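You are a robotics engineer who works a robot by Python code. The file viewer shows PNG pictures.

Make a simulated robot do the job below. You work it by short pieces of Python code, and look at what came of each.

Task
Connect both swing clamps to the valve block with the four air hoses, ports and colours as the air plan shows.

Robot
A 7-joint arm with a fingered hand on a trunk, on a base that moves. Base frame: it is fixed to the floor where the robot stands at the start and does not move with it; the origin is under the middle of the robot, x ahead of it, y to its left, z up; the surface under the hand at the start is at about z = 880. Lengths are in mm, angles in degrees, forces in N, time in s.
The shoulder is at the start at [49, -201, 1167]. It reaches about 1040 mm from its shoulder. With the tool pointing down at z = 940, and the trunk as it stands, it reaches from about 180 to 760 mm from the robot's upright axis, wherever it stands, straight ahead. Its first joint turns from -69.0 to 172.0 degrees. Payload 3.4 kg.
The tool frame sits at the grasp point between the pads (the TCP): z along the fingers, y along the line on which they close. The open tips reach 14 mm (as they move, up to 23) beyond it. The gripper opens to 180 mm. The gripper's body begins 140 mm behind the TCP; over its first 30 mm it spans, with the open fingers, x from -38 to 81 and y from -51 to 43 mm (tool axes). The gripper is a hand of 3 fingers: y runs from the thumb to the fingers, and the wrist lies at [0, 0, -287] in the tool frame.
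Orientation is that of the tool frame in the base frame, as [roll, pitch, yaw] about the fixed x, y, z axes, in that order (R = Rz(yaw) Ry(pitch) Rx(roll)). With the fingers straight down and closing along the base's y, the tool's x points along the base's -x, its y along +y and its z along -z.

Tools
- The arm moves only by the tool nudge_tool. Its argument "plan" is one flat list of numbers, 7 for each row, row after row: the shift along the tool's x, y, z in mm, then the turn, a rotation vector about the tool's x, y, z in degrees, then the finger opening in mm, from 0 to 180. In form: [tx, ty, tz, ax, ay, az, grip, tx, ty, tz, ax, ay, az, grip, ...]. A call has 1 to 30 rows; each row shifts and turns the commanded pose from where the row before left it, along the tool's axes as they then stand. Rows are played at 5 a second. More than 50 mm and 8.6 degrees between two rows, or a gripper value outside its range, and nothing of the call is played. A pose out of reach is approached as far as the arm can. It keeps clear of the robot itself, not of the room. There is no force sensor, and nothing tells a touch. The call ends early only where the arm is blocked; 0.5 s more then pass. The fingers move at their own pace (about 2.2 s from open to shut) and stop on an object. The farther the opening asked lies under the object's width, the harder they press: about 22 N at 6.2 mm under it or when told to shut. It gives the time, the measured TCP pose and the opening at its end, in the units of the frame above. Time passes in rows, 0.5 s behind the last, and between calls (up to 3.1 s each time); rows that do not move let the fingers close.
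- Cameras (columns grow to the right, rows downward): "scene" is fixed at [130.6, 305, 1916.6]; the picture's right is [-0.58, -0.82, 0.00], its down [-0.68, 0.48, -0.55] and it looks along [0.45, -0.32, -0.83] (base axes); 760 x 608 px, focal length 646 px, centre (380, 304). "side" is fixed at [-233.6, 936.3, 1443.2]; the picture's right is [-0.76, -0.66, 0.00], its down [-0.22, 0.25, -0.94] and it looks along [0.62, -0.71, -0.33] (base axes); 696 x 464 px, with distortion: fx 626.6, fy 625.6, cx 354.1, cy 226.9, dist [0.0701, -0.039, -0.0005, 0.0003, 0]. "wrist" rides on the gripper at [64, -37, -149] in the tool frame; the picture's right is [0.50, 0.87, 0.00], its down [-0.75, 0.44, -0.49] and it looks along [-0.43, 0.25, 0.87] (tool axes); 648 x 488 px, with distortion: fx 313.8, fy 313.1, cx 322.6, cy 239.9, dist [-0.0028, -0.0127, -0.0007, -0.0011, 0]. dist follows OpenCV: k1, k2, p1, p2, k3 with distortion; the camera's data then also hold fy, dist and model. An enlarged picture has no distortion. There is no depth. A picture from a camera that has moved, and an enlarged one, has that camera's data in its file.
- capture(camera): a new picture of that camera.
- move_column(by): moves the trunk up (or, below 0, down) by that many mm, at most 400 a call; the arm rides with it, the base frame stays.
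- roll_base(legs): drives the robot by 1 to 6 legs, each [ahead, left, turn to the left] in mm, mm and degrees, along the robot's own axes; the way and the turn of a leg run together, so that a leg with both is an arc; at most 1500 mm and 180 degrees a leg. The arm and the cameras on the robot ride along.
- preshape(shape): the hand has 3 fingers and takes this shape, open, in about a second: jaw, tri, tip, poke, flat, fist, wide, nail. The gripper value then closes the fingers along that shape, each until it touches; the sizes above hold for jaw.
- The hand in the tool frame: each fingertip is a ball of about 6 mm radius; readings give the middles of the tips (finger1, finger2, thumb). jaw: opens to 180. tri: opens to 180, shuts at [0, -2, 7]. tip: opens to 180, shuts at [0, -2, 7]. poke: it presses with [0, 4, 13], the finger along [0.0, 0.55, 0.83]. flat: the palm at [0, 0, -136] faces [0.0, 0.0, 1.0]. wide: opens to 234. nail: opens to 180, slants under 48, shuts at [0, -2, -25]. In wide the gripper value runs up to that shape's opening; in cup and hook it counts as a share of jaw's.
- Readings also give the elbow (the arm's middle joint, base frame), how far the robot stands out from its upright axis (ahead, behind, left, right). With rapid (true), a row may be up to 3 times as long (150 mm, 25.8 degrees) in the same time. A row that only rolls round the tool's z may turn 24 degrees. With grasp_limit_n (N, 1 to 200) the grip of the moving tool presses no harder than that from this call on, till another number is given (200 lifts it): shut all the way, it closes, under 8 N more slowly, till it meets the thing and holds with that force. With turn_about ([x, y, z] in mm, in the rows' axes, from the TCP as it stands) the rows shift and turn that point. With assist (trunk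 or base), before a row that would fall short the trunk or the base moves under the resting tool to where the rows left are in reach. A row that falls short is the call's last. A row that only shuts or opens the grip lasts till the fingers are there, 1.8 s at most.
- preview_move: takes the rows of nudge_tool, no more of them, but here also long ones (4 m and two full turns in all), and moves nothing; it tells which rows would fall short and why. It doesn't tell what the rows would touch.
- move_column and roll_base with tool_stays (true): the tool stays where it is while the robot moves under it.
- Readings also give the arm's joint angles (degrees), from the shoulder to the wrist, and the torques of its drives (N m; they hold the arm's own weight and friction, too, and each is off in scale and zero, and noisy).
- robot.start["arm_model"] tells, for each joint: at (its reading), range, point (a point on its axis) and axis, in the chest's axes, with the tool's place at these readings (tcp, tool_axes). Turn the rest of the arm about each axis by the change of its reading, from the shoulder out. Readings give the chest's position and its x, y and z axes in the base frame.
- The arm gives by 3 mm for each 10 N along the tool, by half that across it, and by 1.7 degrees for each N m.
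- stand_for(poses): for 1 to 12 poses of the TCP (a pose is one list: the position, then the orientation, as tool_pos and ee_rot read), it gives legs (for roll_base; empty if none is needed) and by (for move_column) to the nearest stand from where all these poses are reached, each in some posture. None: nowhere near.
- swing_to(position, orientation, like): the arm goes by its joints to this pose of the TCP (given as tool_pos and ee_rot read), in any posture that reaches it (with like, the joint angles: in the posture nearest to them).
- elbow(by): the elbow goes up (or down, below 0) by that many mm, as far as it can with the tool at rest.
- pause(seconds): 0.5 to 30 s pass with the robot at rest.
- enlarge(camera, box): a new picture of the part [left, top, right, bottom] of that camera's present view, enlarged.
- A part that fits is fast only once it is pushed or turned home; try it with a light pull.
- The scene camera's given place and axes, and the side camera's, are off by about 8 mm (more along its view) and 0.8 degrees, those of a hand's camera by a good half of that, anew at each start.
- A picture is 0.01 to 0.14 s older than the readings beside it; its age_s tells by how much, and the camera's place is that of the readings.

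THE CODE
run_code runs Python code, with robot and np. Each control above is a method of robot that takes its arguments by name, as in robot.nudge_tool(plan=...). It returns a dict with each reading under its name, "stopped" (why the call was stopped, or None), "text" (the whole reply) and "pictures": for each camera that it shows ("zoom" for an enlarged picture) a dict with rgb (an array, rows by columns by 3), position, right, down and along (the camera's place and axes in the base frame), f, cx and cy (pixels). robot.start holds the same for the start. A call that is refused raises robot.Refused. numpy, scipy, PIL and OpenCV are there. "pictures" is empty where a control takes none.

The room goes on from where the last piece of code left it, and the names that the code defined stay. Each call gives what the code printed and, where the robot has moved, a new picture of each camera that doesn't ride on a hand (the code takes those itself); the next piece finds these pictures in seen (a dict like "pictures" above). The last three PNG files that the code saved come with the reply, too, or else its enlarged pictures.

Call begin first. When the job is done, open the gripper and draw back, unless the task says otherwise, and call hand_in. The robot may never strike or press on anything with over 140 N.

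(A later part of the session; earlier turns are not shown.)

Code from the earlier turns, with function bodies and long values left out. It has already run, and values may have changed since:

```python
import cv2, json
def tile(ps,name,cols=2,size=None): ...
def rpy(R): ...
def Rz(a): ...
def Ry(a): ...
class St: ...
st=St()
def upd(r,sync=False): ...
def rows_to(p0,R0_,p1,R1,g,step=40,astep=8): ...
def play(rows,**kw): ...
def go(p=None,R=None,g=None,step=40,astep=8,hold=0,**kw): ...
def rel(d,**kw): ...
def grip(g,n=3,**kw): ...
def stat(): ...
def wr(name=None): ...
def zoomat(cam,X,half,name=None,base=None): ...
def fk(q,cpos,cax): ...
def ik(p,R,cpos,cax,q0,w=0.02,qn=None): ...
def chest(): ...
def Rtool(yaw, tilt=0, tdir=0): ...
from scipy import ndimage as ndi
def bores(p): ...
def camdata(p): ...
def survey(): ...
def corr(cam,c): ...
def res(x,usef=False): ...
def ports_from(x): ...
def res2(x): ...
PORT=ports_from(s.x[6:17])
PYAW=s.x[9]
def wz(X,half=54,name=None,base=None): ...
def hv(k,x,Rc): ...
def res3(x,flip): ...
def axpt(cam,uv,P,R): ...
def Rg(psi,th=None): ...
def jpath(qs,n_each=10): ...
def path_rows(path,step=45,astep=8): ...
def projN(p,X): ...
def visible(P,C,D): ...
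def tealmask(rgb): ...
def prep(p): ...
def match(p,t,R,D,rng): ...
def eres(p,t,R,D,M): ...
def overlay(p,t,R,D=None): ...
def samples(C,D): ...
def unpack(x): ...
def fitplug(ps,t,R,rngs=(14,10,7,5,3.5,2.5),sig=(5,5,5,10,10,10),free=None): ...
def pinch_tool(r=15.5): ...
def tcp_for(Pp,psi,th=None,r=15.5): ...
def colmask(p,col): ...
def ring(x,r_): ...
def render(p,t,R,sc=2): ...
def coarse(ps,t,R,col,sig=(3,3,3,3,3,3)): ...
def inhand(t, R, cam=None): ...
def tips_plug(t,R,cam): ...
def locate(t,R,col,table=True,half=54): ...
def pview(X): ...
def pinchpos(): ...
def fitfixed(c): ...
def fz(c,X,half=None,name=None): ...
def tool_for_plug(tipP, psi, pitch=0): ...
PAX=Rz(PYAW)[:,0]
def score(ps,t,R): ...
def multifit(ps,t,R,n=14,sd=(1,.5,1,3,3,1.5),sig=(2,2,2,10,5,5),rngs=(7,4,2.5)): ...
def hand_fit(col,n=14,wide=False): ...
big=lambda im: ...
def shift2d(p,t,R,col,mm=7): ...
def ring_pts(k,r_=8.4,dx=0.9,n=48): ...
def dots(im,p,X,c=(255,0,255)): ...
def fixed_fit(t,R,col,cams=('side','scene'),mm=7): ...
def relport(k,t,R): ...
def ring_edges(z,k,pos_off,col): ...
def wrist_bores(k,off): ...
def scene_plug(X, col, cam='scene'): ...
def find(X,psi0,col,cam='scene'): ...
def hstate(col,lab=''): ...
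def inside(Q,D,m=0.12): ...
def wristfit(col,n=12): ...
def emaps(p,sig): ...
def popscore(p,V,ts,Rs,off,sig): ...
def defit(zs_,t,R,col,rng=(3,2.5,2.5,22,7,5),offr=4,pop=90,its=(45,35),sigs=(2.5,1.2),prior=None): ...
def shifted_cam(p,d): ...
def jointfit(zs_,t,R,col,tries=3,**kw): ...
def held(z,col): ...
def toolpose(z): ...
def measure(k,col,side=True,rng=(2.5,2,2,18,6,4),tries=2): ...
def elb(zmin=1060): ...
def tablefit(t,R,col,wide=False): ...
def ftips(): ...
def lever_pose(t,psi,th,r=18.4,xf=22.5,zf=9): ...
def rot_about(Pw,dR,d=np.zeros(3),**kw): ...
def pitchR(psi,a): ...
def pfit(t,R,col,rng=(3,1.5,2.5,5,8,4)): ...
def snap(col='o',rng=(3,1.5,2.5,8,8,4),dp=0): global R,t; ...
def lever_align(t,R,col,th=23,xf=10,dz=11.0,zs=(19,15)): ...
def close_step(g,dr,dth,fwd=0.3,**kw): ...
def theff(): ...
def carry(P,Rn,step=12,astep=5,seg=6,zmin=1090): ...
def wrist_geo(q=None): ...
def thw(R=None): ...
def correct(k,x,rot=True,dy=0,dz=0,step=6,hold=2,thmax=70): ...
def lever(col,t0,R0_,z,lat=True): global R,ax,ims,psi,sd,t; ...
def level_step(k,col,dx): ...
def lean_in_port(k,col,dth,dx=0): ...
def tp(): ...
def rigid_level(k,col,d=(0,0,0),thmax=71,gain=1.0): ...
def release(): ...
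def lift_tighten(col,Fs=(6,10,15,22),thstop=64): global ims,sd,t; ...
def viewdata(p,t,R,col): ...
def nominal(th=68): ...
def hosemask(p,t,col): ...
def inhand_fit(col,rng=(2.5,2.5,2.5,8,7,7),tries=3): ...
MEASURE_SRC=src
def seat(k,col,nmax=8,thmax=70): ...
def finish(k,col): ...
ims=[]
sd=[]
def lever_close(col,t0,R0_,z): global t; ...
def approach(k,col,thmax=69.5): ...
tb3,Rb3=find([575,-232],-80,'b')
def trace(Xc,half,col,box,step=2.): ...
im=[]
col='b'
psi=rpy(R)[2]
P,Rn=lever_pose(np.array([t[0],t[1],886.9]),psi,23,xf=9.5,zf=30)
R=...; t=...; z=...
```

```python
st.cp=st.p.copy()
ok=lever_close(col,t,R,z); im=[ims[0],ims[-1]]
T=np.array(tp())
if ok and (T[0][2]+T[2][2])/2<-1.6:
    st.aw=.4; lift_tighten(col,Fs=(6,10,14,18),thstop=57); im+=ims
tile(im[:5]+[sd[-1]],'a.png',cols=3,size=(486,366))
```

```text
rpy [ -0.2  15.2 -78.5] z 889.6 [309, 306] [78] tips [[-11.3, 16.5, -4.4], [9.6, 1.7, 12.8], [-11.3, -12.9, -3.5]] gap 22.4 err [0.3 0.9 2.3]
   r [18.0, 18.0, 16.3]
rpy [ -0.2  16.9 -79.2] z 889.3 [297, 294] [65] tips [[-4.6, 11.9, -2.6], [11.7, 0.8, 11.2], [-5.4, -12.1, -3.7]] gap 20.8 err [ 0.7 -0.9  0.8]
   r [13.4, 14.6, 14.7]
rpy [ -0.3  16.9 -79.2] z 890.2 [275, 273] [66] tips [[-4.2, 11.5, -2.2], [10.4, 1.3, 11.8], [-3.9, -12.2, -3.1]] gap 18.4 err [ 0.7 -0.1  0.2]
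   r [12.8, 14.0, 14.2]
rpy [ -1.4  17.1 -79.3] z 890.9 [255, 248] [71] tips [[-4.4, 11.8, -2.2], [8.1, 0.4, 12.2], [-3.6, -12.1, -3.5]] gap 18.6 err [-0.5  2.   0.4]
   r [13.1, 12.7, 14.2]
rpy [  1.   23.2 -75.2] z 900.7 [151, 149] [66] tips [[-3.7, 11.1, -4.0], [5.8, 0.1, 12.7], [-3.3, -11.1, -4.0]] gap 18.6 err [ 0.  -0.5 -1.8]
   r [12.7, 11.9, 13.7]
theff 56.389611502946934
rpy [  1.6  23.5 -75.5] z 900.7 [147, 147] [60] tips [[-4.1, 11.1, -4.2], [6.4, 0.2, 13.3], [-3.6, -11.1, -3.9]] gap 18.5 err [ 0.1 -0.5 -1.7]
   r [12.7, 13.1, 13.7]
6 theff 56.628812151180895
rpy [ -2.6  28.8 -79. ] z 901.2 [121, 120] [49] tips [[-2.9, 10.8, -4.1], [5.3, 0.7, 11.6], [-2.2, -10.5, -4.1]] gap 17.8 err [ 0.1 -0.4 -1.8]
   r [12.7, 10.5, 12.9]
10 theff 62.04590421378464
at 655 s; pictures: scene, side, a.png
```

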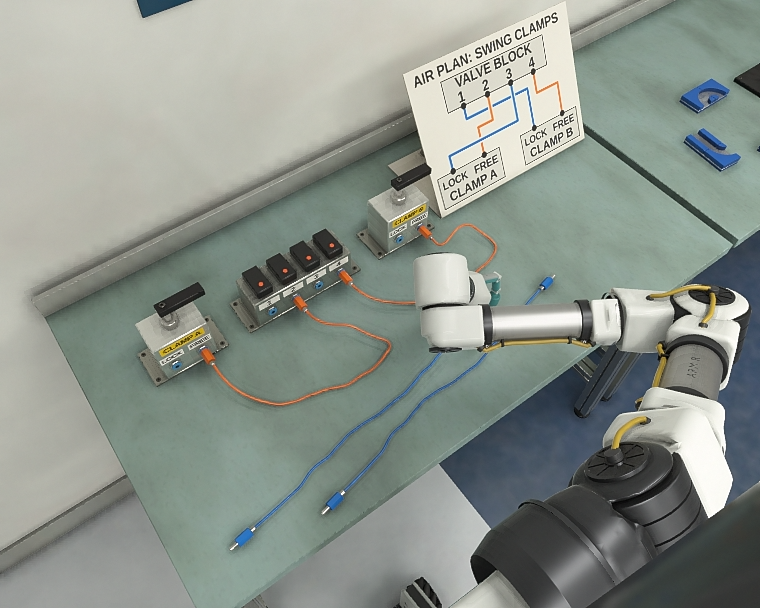

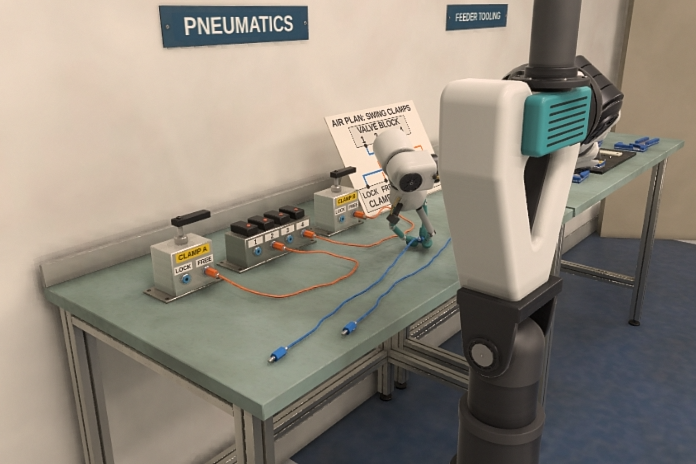

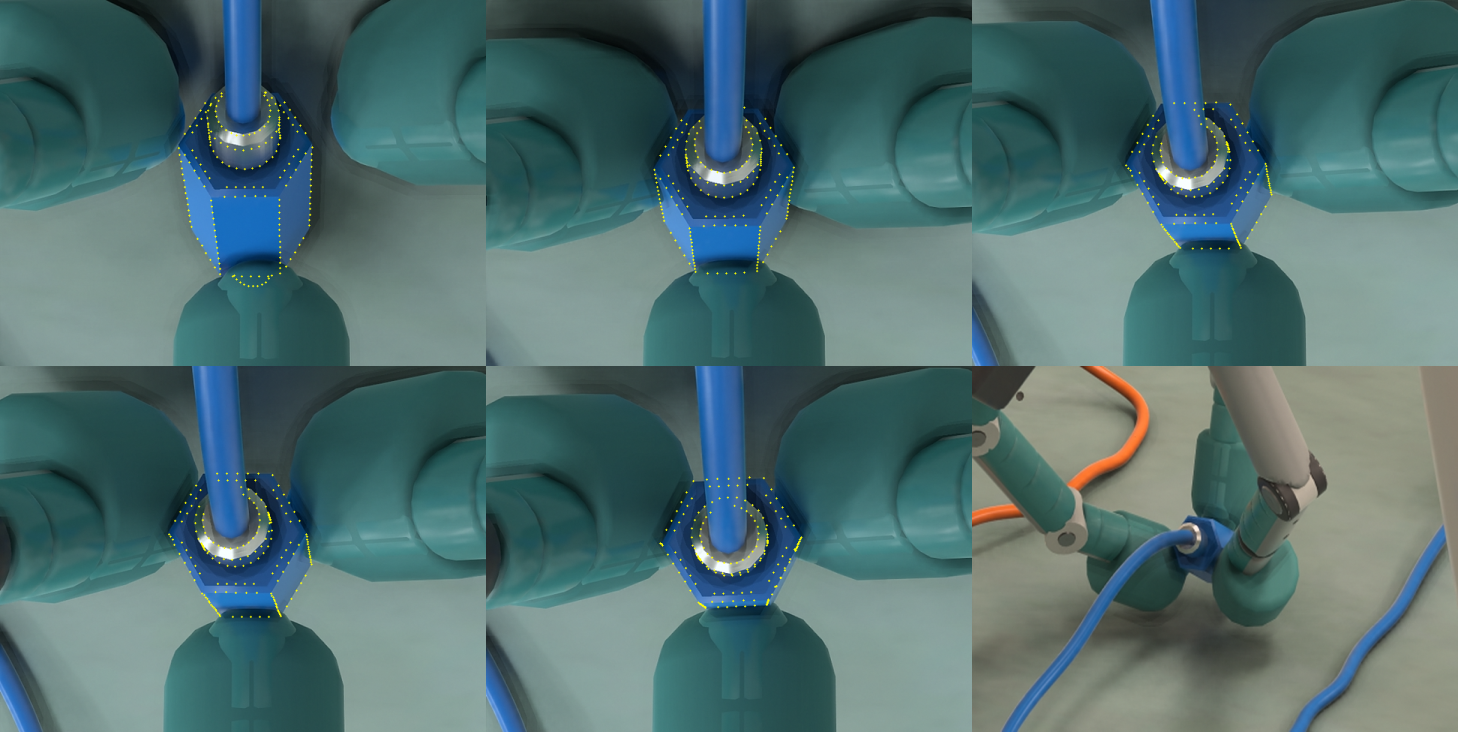

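```python
k='3'; st.th=theff(); st.cp=st.p.copy(); st.cR=st.R.copy()
rel([0,0,50],step=10)
for X,h,p_ in [([640,-150,975],-45,20),([700,-30,975],-8,5),(PORT[k]-40*PAX+[0,0,45],PYAW,0),(PORT[k]-20*PAX+[0,0,25],PYAW,0)]:
    P,Rn=tool_for_plug(X,h,pitch=p_); carry(P,Rn); stat(); print(st.r['elbow'])
    if st.bad or st.r['joint angles'][5]>-10: break
else:
    grip(4,2); st.aw=.15; st.off=np.array([-1.,0,-.5]); e,a=measure(k,col,rng=(3,2,2,8,10,6),tries=3); print(theff(),thw(st.R),tp())
    t3,R3=st.m
    for nm,p in (('side',st.zsd),('wrist',st.zw),('scene',fz('scene',t3+R3[:,0]*10,24))):
        im_=cv2.GaussianBlur(p['rgb'],(0,0),1).astype(float); m=ndi.binary_erosion(colmask(p,'b'),iterations=3)
        pm=ndi.binary_dilation(render(p,t3-(st.off if nm=='wrist' else 0),R3,1)>0,iterations=10)
        for lab,mm in (('plug',m&pm),('other',m&~pm)):
            if mm.sum()>20: print(nm,lab,mm.sum(),np.percentile(im_[...,2][mm]/im_[...,1][mm],[3,25,50,75,97]).round(2))
    tile(st.ims+[wr()],'a.png')
```

```text
t 659.5 p [ 620.9 -128.6  993.3] rpy [155.   35.4  97.4] err [0.3  1.45 2.83] [-0.15 -0.28 -0.03] gap 17.8 tips [[10.2, 5.3, 5.9], [-9.6, 6.2, 6.7], [0.2, -12.9, 6.2]] q [48.3, 60.2, -70.0, 140.7, 24.0, -112.8, 50.7]
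[315.2, -309.4, 1152.3]
t 662.6 p [668.6 -24.8 985.8] rpy [141.9  46.7 126. ] err [-0.88  0.51  3.06] [ 0.01 -0.28  0.23] gap 16.8 tips [[10.7, 3.9, 5.8], [-9.3, 5.4, 5.5], [0.2, -12.9, 6.2]] q [43.0, 63.2, -82.5, 138.2, -8.7, -80.6, 32.8]
[284.6, -321.3, 1150.8]
t 664.3 p [711.9  -5.4 970.2] rpy [136.8  50.  131.6] err [-1.24  0.    0.49] [-0.11 -0.   -0.15] gap 17.4 tips [[9.6, 3.9, 6.4], [-10.1, 6.0, 6.1], [0.2, -12.9, 6.2]] q [44.0, 63.8, -84.2, 129.6, -15.2, -63.9, 32.2]
[286.5, -324.1, 1156.3]
t 665.3 p [733.9  -3.1 950.3] rpy [136.8  50.  131.6] err [0.77 1.68 0.59] [-0.11 -0.   -0.15] gap 17.4 tips [[9.6, 3.9, 6.4], [-10.1, 6.0, 6.1], [0.2, -12.9, 6.2]] q [43.7, 61.3, -83.8, 124.3, -15.7, -61.0, 32.8]
[291.8, -314.8, 1143.0]
3 TIP [-19.66   1.21  24.58] rpy [-1.7  4.5  1.5] | F [647, 645, 645] [36, 53, 27] gap 17.4 tips [[-2.2, 8.8, -4.3], [6.1, 0.7, 11.9], [-2.5, -10.5, -4.4]] | off [-1.2 -0.  -1.4] eps 0.6 ['1', 'BL'] ring 387 res 0.9 err [0.7 1.9 0.4]
   scene resid mm [ 0.07 -0.06]
66.29655408531322 62.058358070700784 [[-1.7, 8.9, -4.1], [5.2, 0.3, 12.3], [-2.3, -10.3, -4.9]]
side plug 9383 [1.47 1.56 1.59 1.61 1.67]
wrist plug 15509 [1.45 1.56 1.65 1.69 1.76]
wrist other 29189 [1.35 1.37 1.58 1.65 1.71]
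scene plug 24389 [1.59 1.68 1.72 1.74 1.8 ]
scene other 3435 [1.31 1.32 1.33 1.34 1.39]
at 666 s; pictures: scene, side, a.png
```

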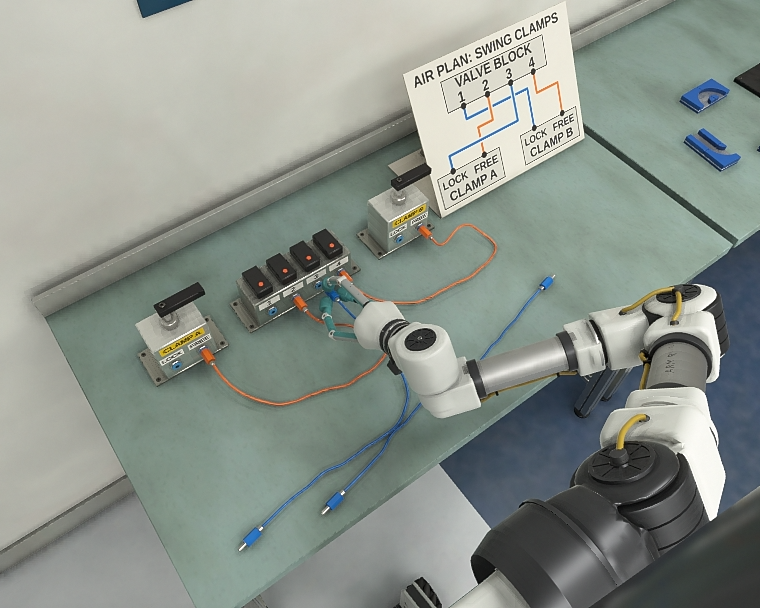

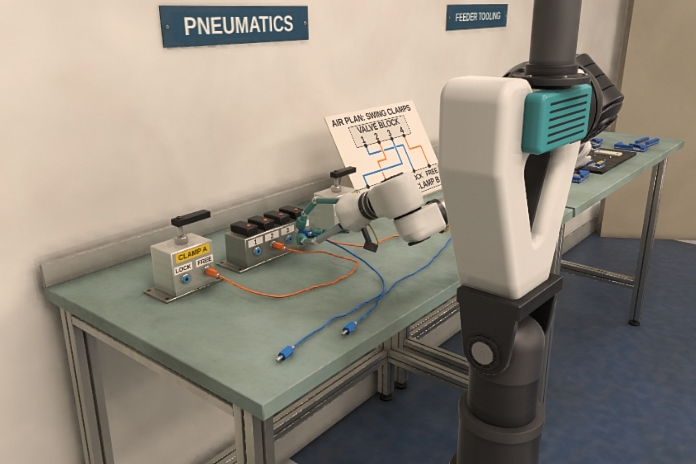

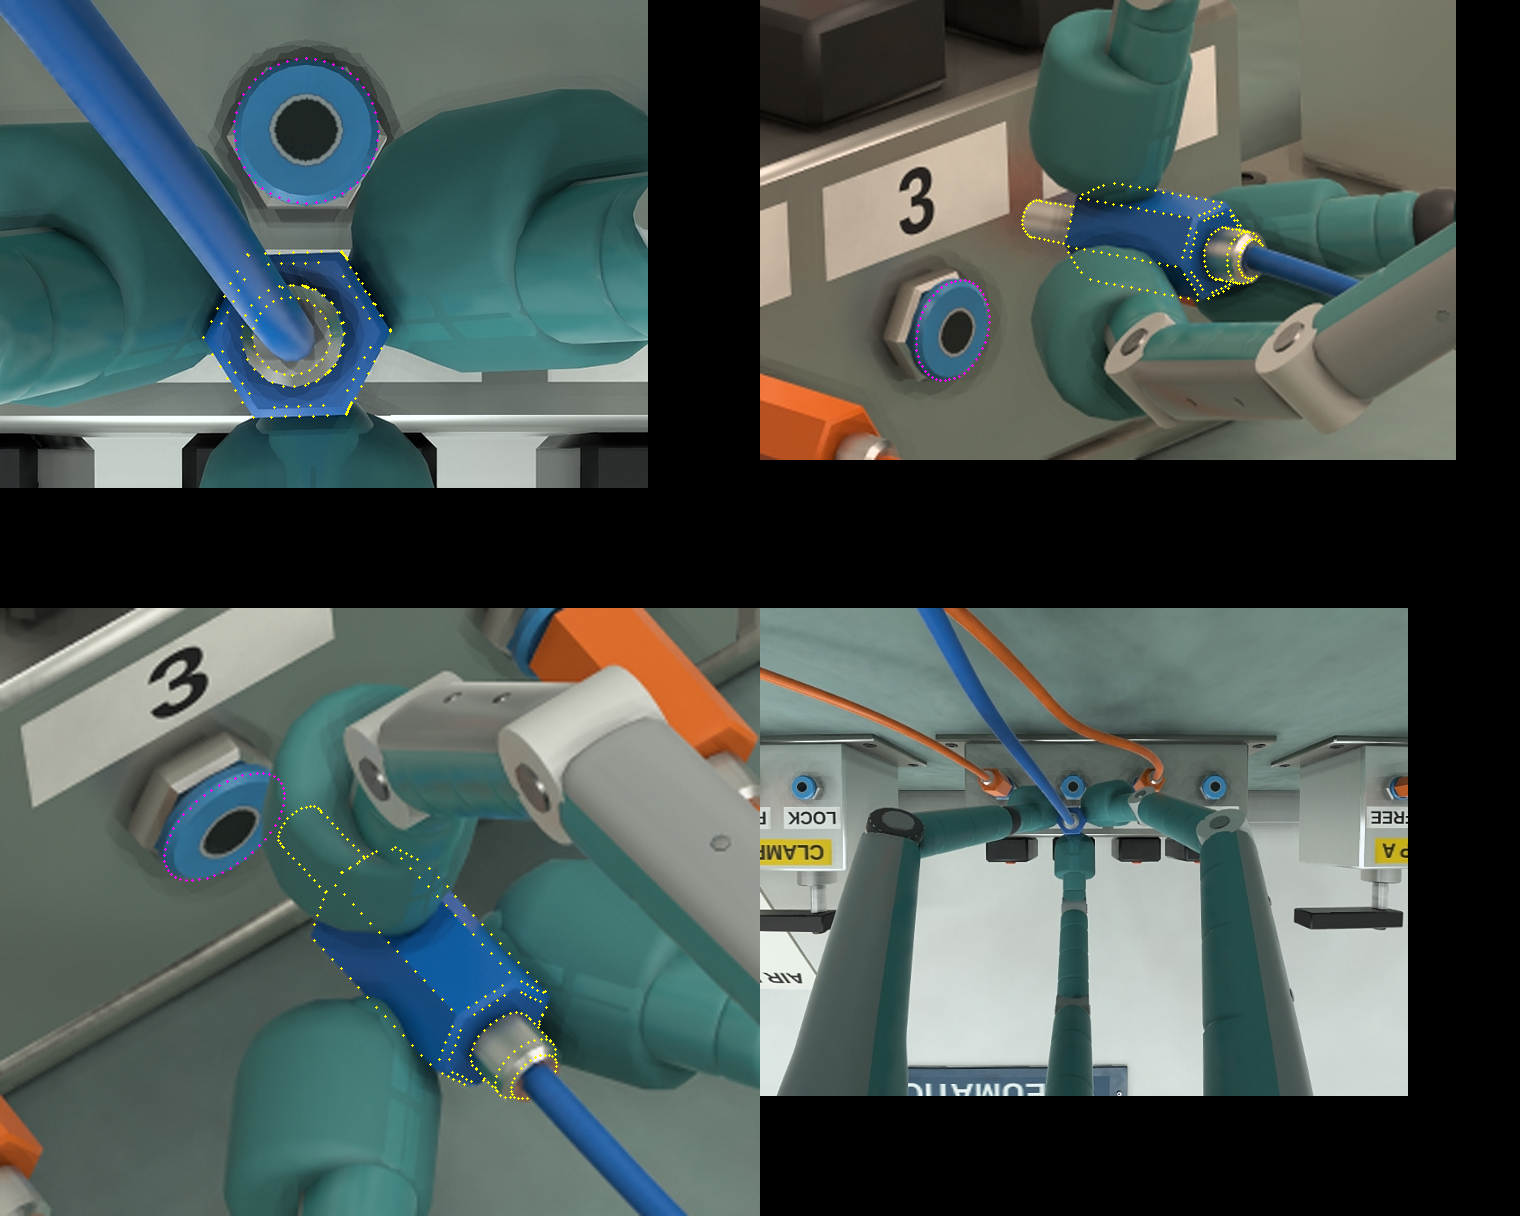

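```python
def colmask(p,col):
    im=cv2.GaussianBlur(p['rgb'],(0,0),1).astype(float);r_,g_,b_=im[...,0],im[...,1],im[...,2]
    if col=='o': return (r_>1.45*g_)&(r_>2.0*b_)&(r_>50)
    q=p['position']; thr=1.44 if q[0]>300 else (1.5 if q[2]>1700 else 1.38)
    return (b_>thr*g_)&(b_>2.0*r_)&(b_>45)
st.cp=st.p.copy()
ok=approach(k,col); print(ok,tp(),theff(),thw(st.R)); tile(st.ims+[wr()],'a.png')
```

```text
3 TIP [-14.5    0.45   0.68] rpy [-0.2  1.1 -1.6] | F [583, 577] [36, 46, 29] gap 15.9 tips [[-3.0, 10.0, -3.6], [5.0, 0.6, 11.2], [-2.7, -11.0, -3.6]] | off [-2.5  0.  -0.4] eps 0.1 ['BL'] ring 246 res 0.2 err [-0.4 -2.4  1.3]
   scene resid mm [ 0.13 -0.52]
3 TIP [-6.88  2.46  0.44] rpy [-0.2 -0.1  0. ] | F [587, 582] [30, 49, 28] gap 15.9 tips [[-3.7, 10.0, -3.6], [4.3, 0.6, 11.1], [-3.4, -11.0, -3.6]] | off [-5.5  3.8  0.1] eps 0.1 ['BL'] ring 215 res 1.1 err [-1.4 -1.2  0.9]
   scene resid mm [ 0.96 -2.73]
3 TIP [-4.39  2.47  0.59] rpy [0.4 0.  0.4] | F [575, 574] [32, 49, 29] gap 15.9 tips [[-4.1, 9.9, -3.6], [3.9, 0.6, 11.2], [-3.8, -11.0, -3.6]] | off [-6.7  4.4  0.8] eps 0.1 ['BL'] ring 221 res 1.7 err [-2.1 -0.9 -0.9]
   scene resid mm [ 1.55 -4.05]
3 TIP [-4.94  0.9   0.89] rpy [ 0.1 -0.7  2.2] | F [584, 581] [40, 51, 30] gap 15.2 tips [[-4.6, 10.0, -3.3], [1.9, 0.3, 10.8], [-4.3, -11.0, -3.4]] | off [-6.8  5.   1.4] eps -0.8 ['BL'] ring 201 res 0.7 err [-2.3 -1.1  0.1]
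   scene resid mm [ 1.46 -4.12]
3 TIP [-3.87 -0.35 -0.38] rpy [-0.2 -1.3  3.3] | F [587, 583] [37, 42, 28] gap 15.3 tips [[-4.7, 9.8, -3.5], [1.8, 0.1, 10.7], [-4.6, -10.0, -3.5]] | off [-5.2  4.2  1. ] eps -1.3 ['BL'] ring 149 res 0.5 err [-2.9 -1.9  1.3]
   scene resid mm [ 1.1  -3.46]
3 TIP [-3.5  -2.58 -3.41] rpy [-3.   2.5  0.7] | F [559, 559] [18, 44, 28] gap 15.4 tips [[-3.2, 9.3, -4.2], [2.2, 0.5, 10.2], [-2.8, -9.5, -2.4]] | off [-6.6  4.5 -0.3] eps -3.2 ['BL'] ring 143 res 0.8 err [-7.7 -1.2  0.9]
   scene resid mm [ 1.22 -3.09]
False [[-2.7, 9.5, -4.0], [0.7, -0.1, 10.4], [-2.3, -9.4, -3.3]] 70.09220703196814 67.71303523238107
at 672 s; pictures: scene, side, a.png
```

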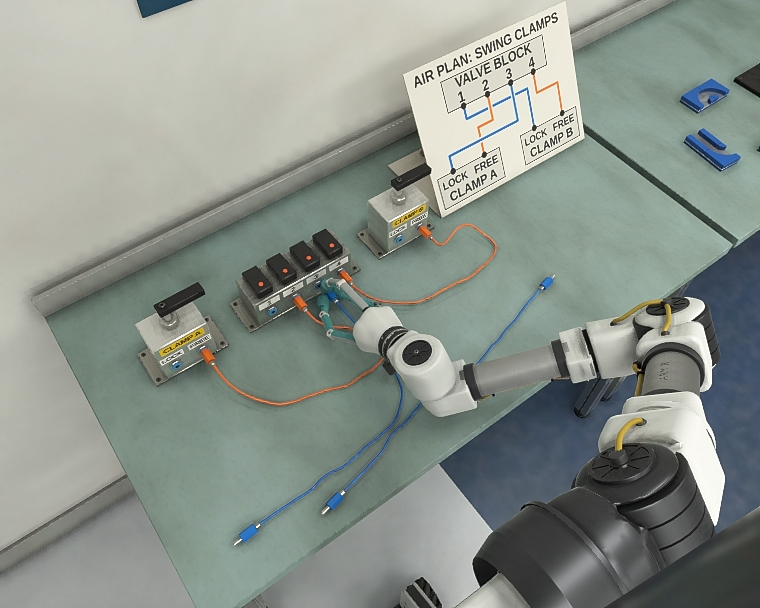

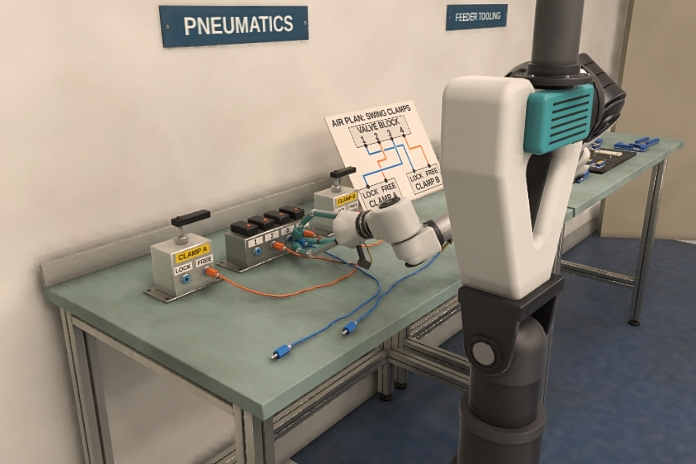

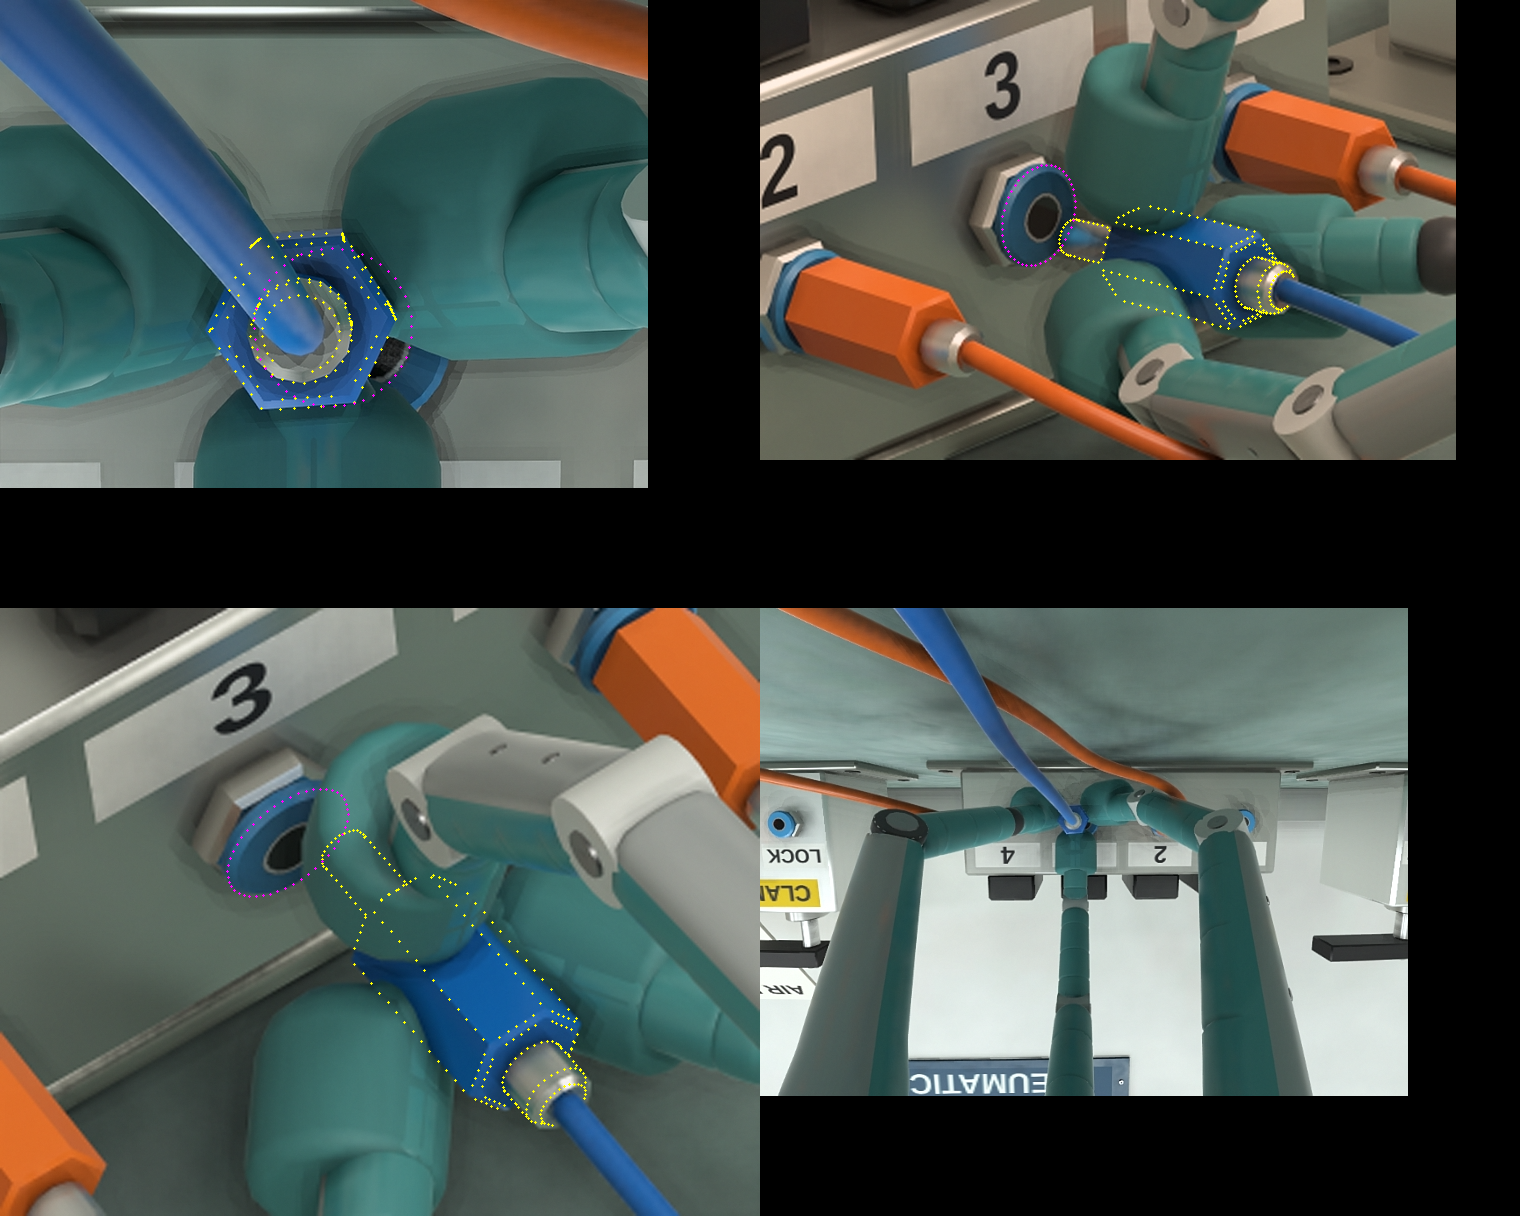

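```python
rel(-16*PAX,step=4,hold=2)
def ring_edges(z,k,pos_off,col):
    im=cv2.GaussianBlur(z['rgb'],(0,0),.8).astype(float);r_,g_,b_=im[...,0],im[...,1],im[...,2]
    m=(b_>1.22*g_)&(b_>1.7*r_)&(b_>45)
    grey=(np.abs(b_-g_)<.14*g_)&(r_>.72*g_)&(r_<1.25*g_)
    zc=dict(z);zc['position']=z['position']+pos_off
    c=projN(zc,PORT[k][None])[0];sc=z['f']/np.linalg.norm(PORT[k]-zc['position'])
    e=m&~ndi.binary_erosion(m)&ndi.binary_dilation(grey,iterations=3)
    bad=ndi.binary_dilation(prep(z)['occ'],iterations=2)
    if 'plugmask' in z:
        yy,xx=np.nonzero(z['plugmask']); h=np.zeros(m.shape,np.uint8); cv2.fillConvexPoly(h,cv2.convexHull(np.c_[xx,yy].astype(np.int32)),1)
        bad|=ndi.binary_dilation(h>0,iterations=6)
    if col=='b': bad|=ndi.binary_dilation(ndi.binary_opening(b_>1.55*g_,iterations=4),iterations=5)
    yy,xx=np.nonzero(e&~bad);d=np.hypot(xx-c[0],yy-c[1])/sc;ok=(d>7.0)&(d<10.0)
    return np.c_[xx,yy][ok].astype(float)
src=MEASURE_SRC.replace("            if len(E):\n","            if st.usescene: o.append((proj(zc,t+x[:3]+x[6]*dray)-proj(ps_[-1],t))*np.linalg.norm(t-zc['position'])/zc['f']/.2)\n            if len(E) and it>0:\n")
src=src.replace("E=ring_edges(z,k,x[:3],col)","E=ring_edges(z,k,x[:3]*1,col)")
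assert src!=MEASURE_SRC; MEASURE_SRC=src; exec(src)
st.off=np.array([-1.5,0,-.8]); e,a=measure(k,col,rng=(3,2,2,8,8,6),tries=3); print(tp(),theff())
tile(st.ims,'a.png')
```

```text
3 TIP [-7.33 -7.07 -7.65] rpy [-0.7 10.4 -1.3] | F [564, 563, 562] [32, 44, 26] gap 13.7 tips [[0.2, 9.4, -3.7], [5.9, 0.3, 9.4], [-0.5, -9.9, -3.3]] | off [-2.2  0.2 -0.6] eps -0.4 ['BL'] ring 43 res 0.2 err [ 0.  -1.6  0.8]
   scene resid mm [-0.02 -0.03]
[[0.8, 9.5, -3.5], [3.1, 0.4, 10.6], [0.8, -9.8, -3.4]] 77.7561029718136
at 674 s; pictures: scene, side, a.png
```

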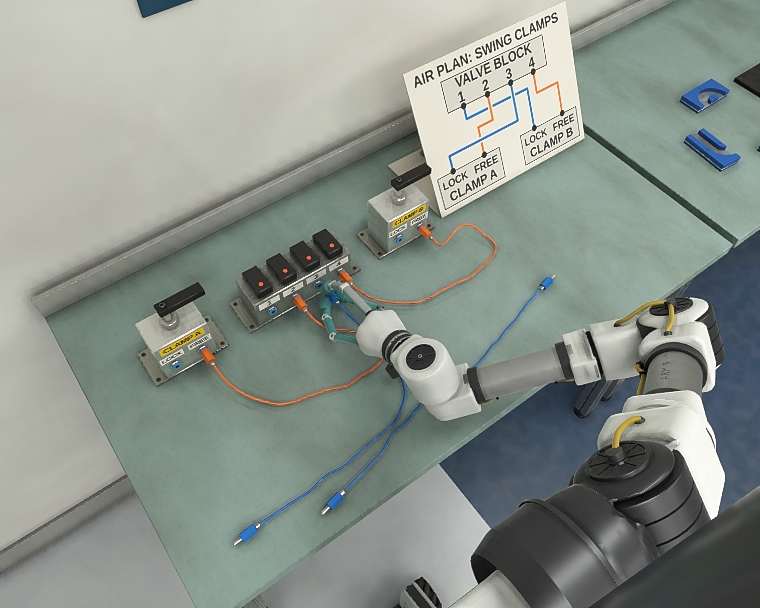

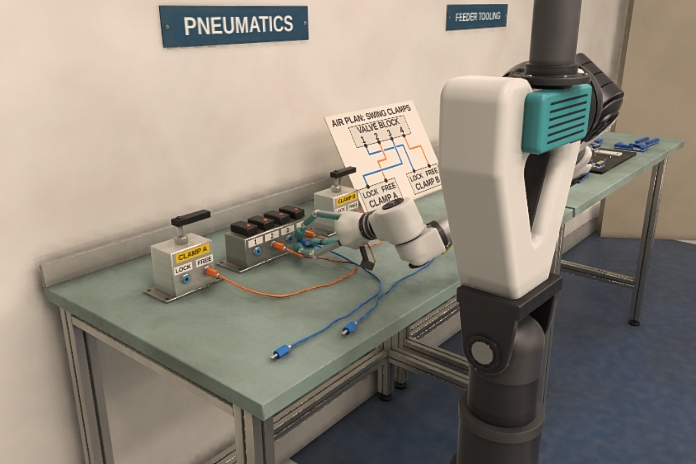

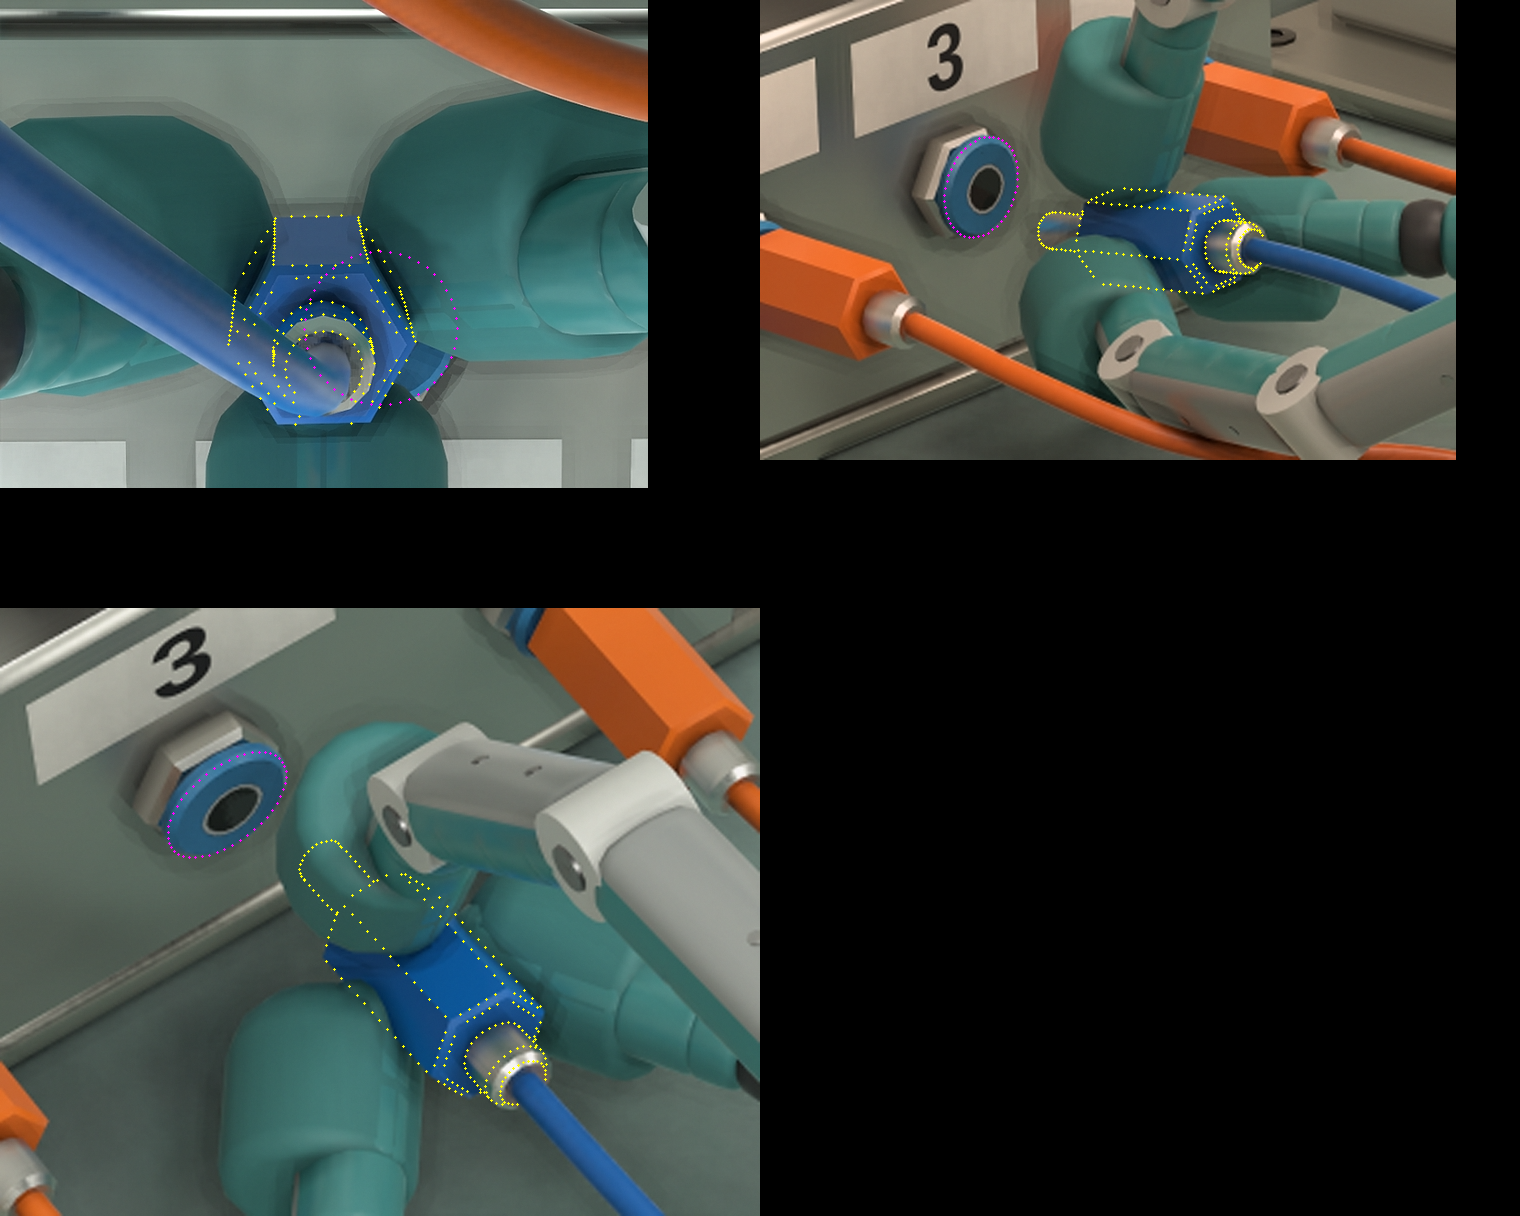

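```python
def sane(): return np.abs(st.dsc).max()<.6 and np.abs(st.off-st.off0).max()<3.2
def approach(k,col,thmax=69.5,xs=(-13,-4.5)):
    for x in xs:
        correct(k,x,thmax=thmax); e,a=measure(k,col,rng=(2,2,2,6,5,4))
        if e is None or not sane(): return False
    for i in range(3):
        if np.hypot(e[1],e[2])<.5: break
        correct(k,-3,rot=False); e,a=measure(k,col,rng=(2,2,2,6,5,4))
        if e is None or not sane(): return False
    if np.hypot(e[1],e[2])>.7: return False
    correct(k,4 if a[1]<6 else 3.2,rot=False,step=2,hold=1); e,a=measure(k,col,rng=(2,2,2,6,5,4))
    return e is not None and e[0]>1.3 and sane()
def straighten(k,col):
    a=st.a; grip(4,1,grasp_limit_n=7)
    for i in range(5):
        if a[1]<2.3: return True
        dz=-min(2.5,np.radians(a[1])*26); dy=np.clip(np.radians(a[2])*26*.6,-1,1)
        st.Ri=st.Ri@Ry(np.degrees(dz/26)*.7)
        rel(Rz(PYAW)@np.array([.6,dy,dz]),step=1.5,hold=1); e,a=measure(k,col,rng=(2.5,2,2,6,7,4)); print('   ',tp(),round(theff(),1))
        if e is None or e[0]<1.2 or not sane(): return False
    return a[1]<3
st.off0=np.array([-1.5,0,-.8])
ok=approach(k,col,xs=(-7,-4)); print(ok,tp(),theff(),thw(st.R))
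if ok: ok=straighten(k,col); print(ok)
tile(st.ims+[wr()],'a.png')
```

```text
3 TIP [-7.5  -0.16  0.15] rpy [-0.9  8.9 -0.2] | F [580, 576] [31, 47, 23] gap 13.7 tips [[0.7, 9.4, -3.7], [6.4, 0.3, 9.4], [0.0, -9.9, -3.2]] | off [-1.2 -0.8 -2. ] eps 0.5 ['BL'] ring 89 res 0.8 err [-0.5 -2.1  1.5]
   scene resid mm [-0.   -0.04]
3 TIP [-4.54  0.17  0.92] rpy [-0.6  8.7 -0.2] | F [580, 578] [31, 48, 23] gap 13.7 tips [[1.0, 9.5, -3.7], [6.7, 0.3, 9.4], [0.4, -9.8, -3.3]] | off [-1.6 -0.  -1.9] eps 0.4 [] ring 89 res 0.7 err [ 0.1 -0.9  2.7]
   scene resid mm [-0.01 -0.06]
3 TIP [-2.88 -0.14 -0.07] rpy [-0.9  8.6 -0.1] | F [579, 575] [27, 46, 20] gap 13.7 tips [[1.0, 9.4, -3.8], [6.7, 0.3, 9.3], [0.3, -9.9, -3.3]] | off [-1.2 -0.  -1.1] eps 0.4 [] ring 83 res 0.3 err [ 0.1 -1.7  1.2]
   scene resid mm [ 0.07 -0.11]
3 TIP [ 2.29 -0.09 -0.19] rpy [-0.9  8.8 -1.5] | F [567, 565] [19, 43, 21] gap 13.8 tips [[-0.1, 9.4, -3.7], [5.6, 0.2, 9.4], [-0.8, -9.9, -3.3]] | off [-2.  -0.3 -1. ] eps 0.1 [] ring 83 res 0.7 err [-1.1 -2.   2.9]
   scene resid mm [ 0.04 -0.16]
True [[0.4, 9.4, -3.5], [2.7, 0.3, 10.6], [0.8, -9.9, -3.4]] 77.7674343716062 69.69346091343219
3 TIP [ 3.1  -0.27 -0.53] rpy [-0.2  2.8 -1.1] | F [585, 582] [36, 42, 30] gap 12.6 tips [[0.6, 9.4, -3.5], [7.1, 0.0, 9.8], [-0.1, -10.0, -3.1]] | off [-1.4 -0.3 -2.1] eps -0.1 [] ring 80 res 0.5 err [-2.1 -1.6  1.7]
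   scene resid mm [ 0.05 -0.05]
    [[0.6, 9.4, -3.3], [5.2, 0.3, 10.9], [1.1, -9.9, -3.0]] 72.1
3 TIP [ 3.3  -0.09 -0.39] rpy [-0.3  1.1 -0.4] | F [578, 575] [31, 35, 25] gap 13.2 tips [[0.8, 9.4, -3.4], [5.6, -0.2, 10.2], [0.1, -10.0, -3.0]] | off [-1.4 -0.7 -0.4] eps 0.2 [] ring 56 res 0.5 err [-1.1 -1.5  2.5]
   scene resid mm [ 0.02 -0.08]
    [[0.8, 9.4, -3.2], [4.0, -0.0, 11.0], [1.0, -9.9, -3.0]] 70.5
True
at 680 s; pictures: scene, side, a.png
```

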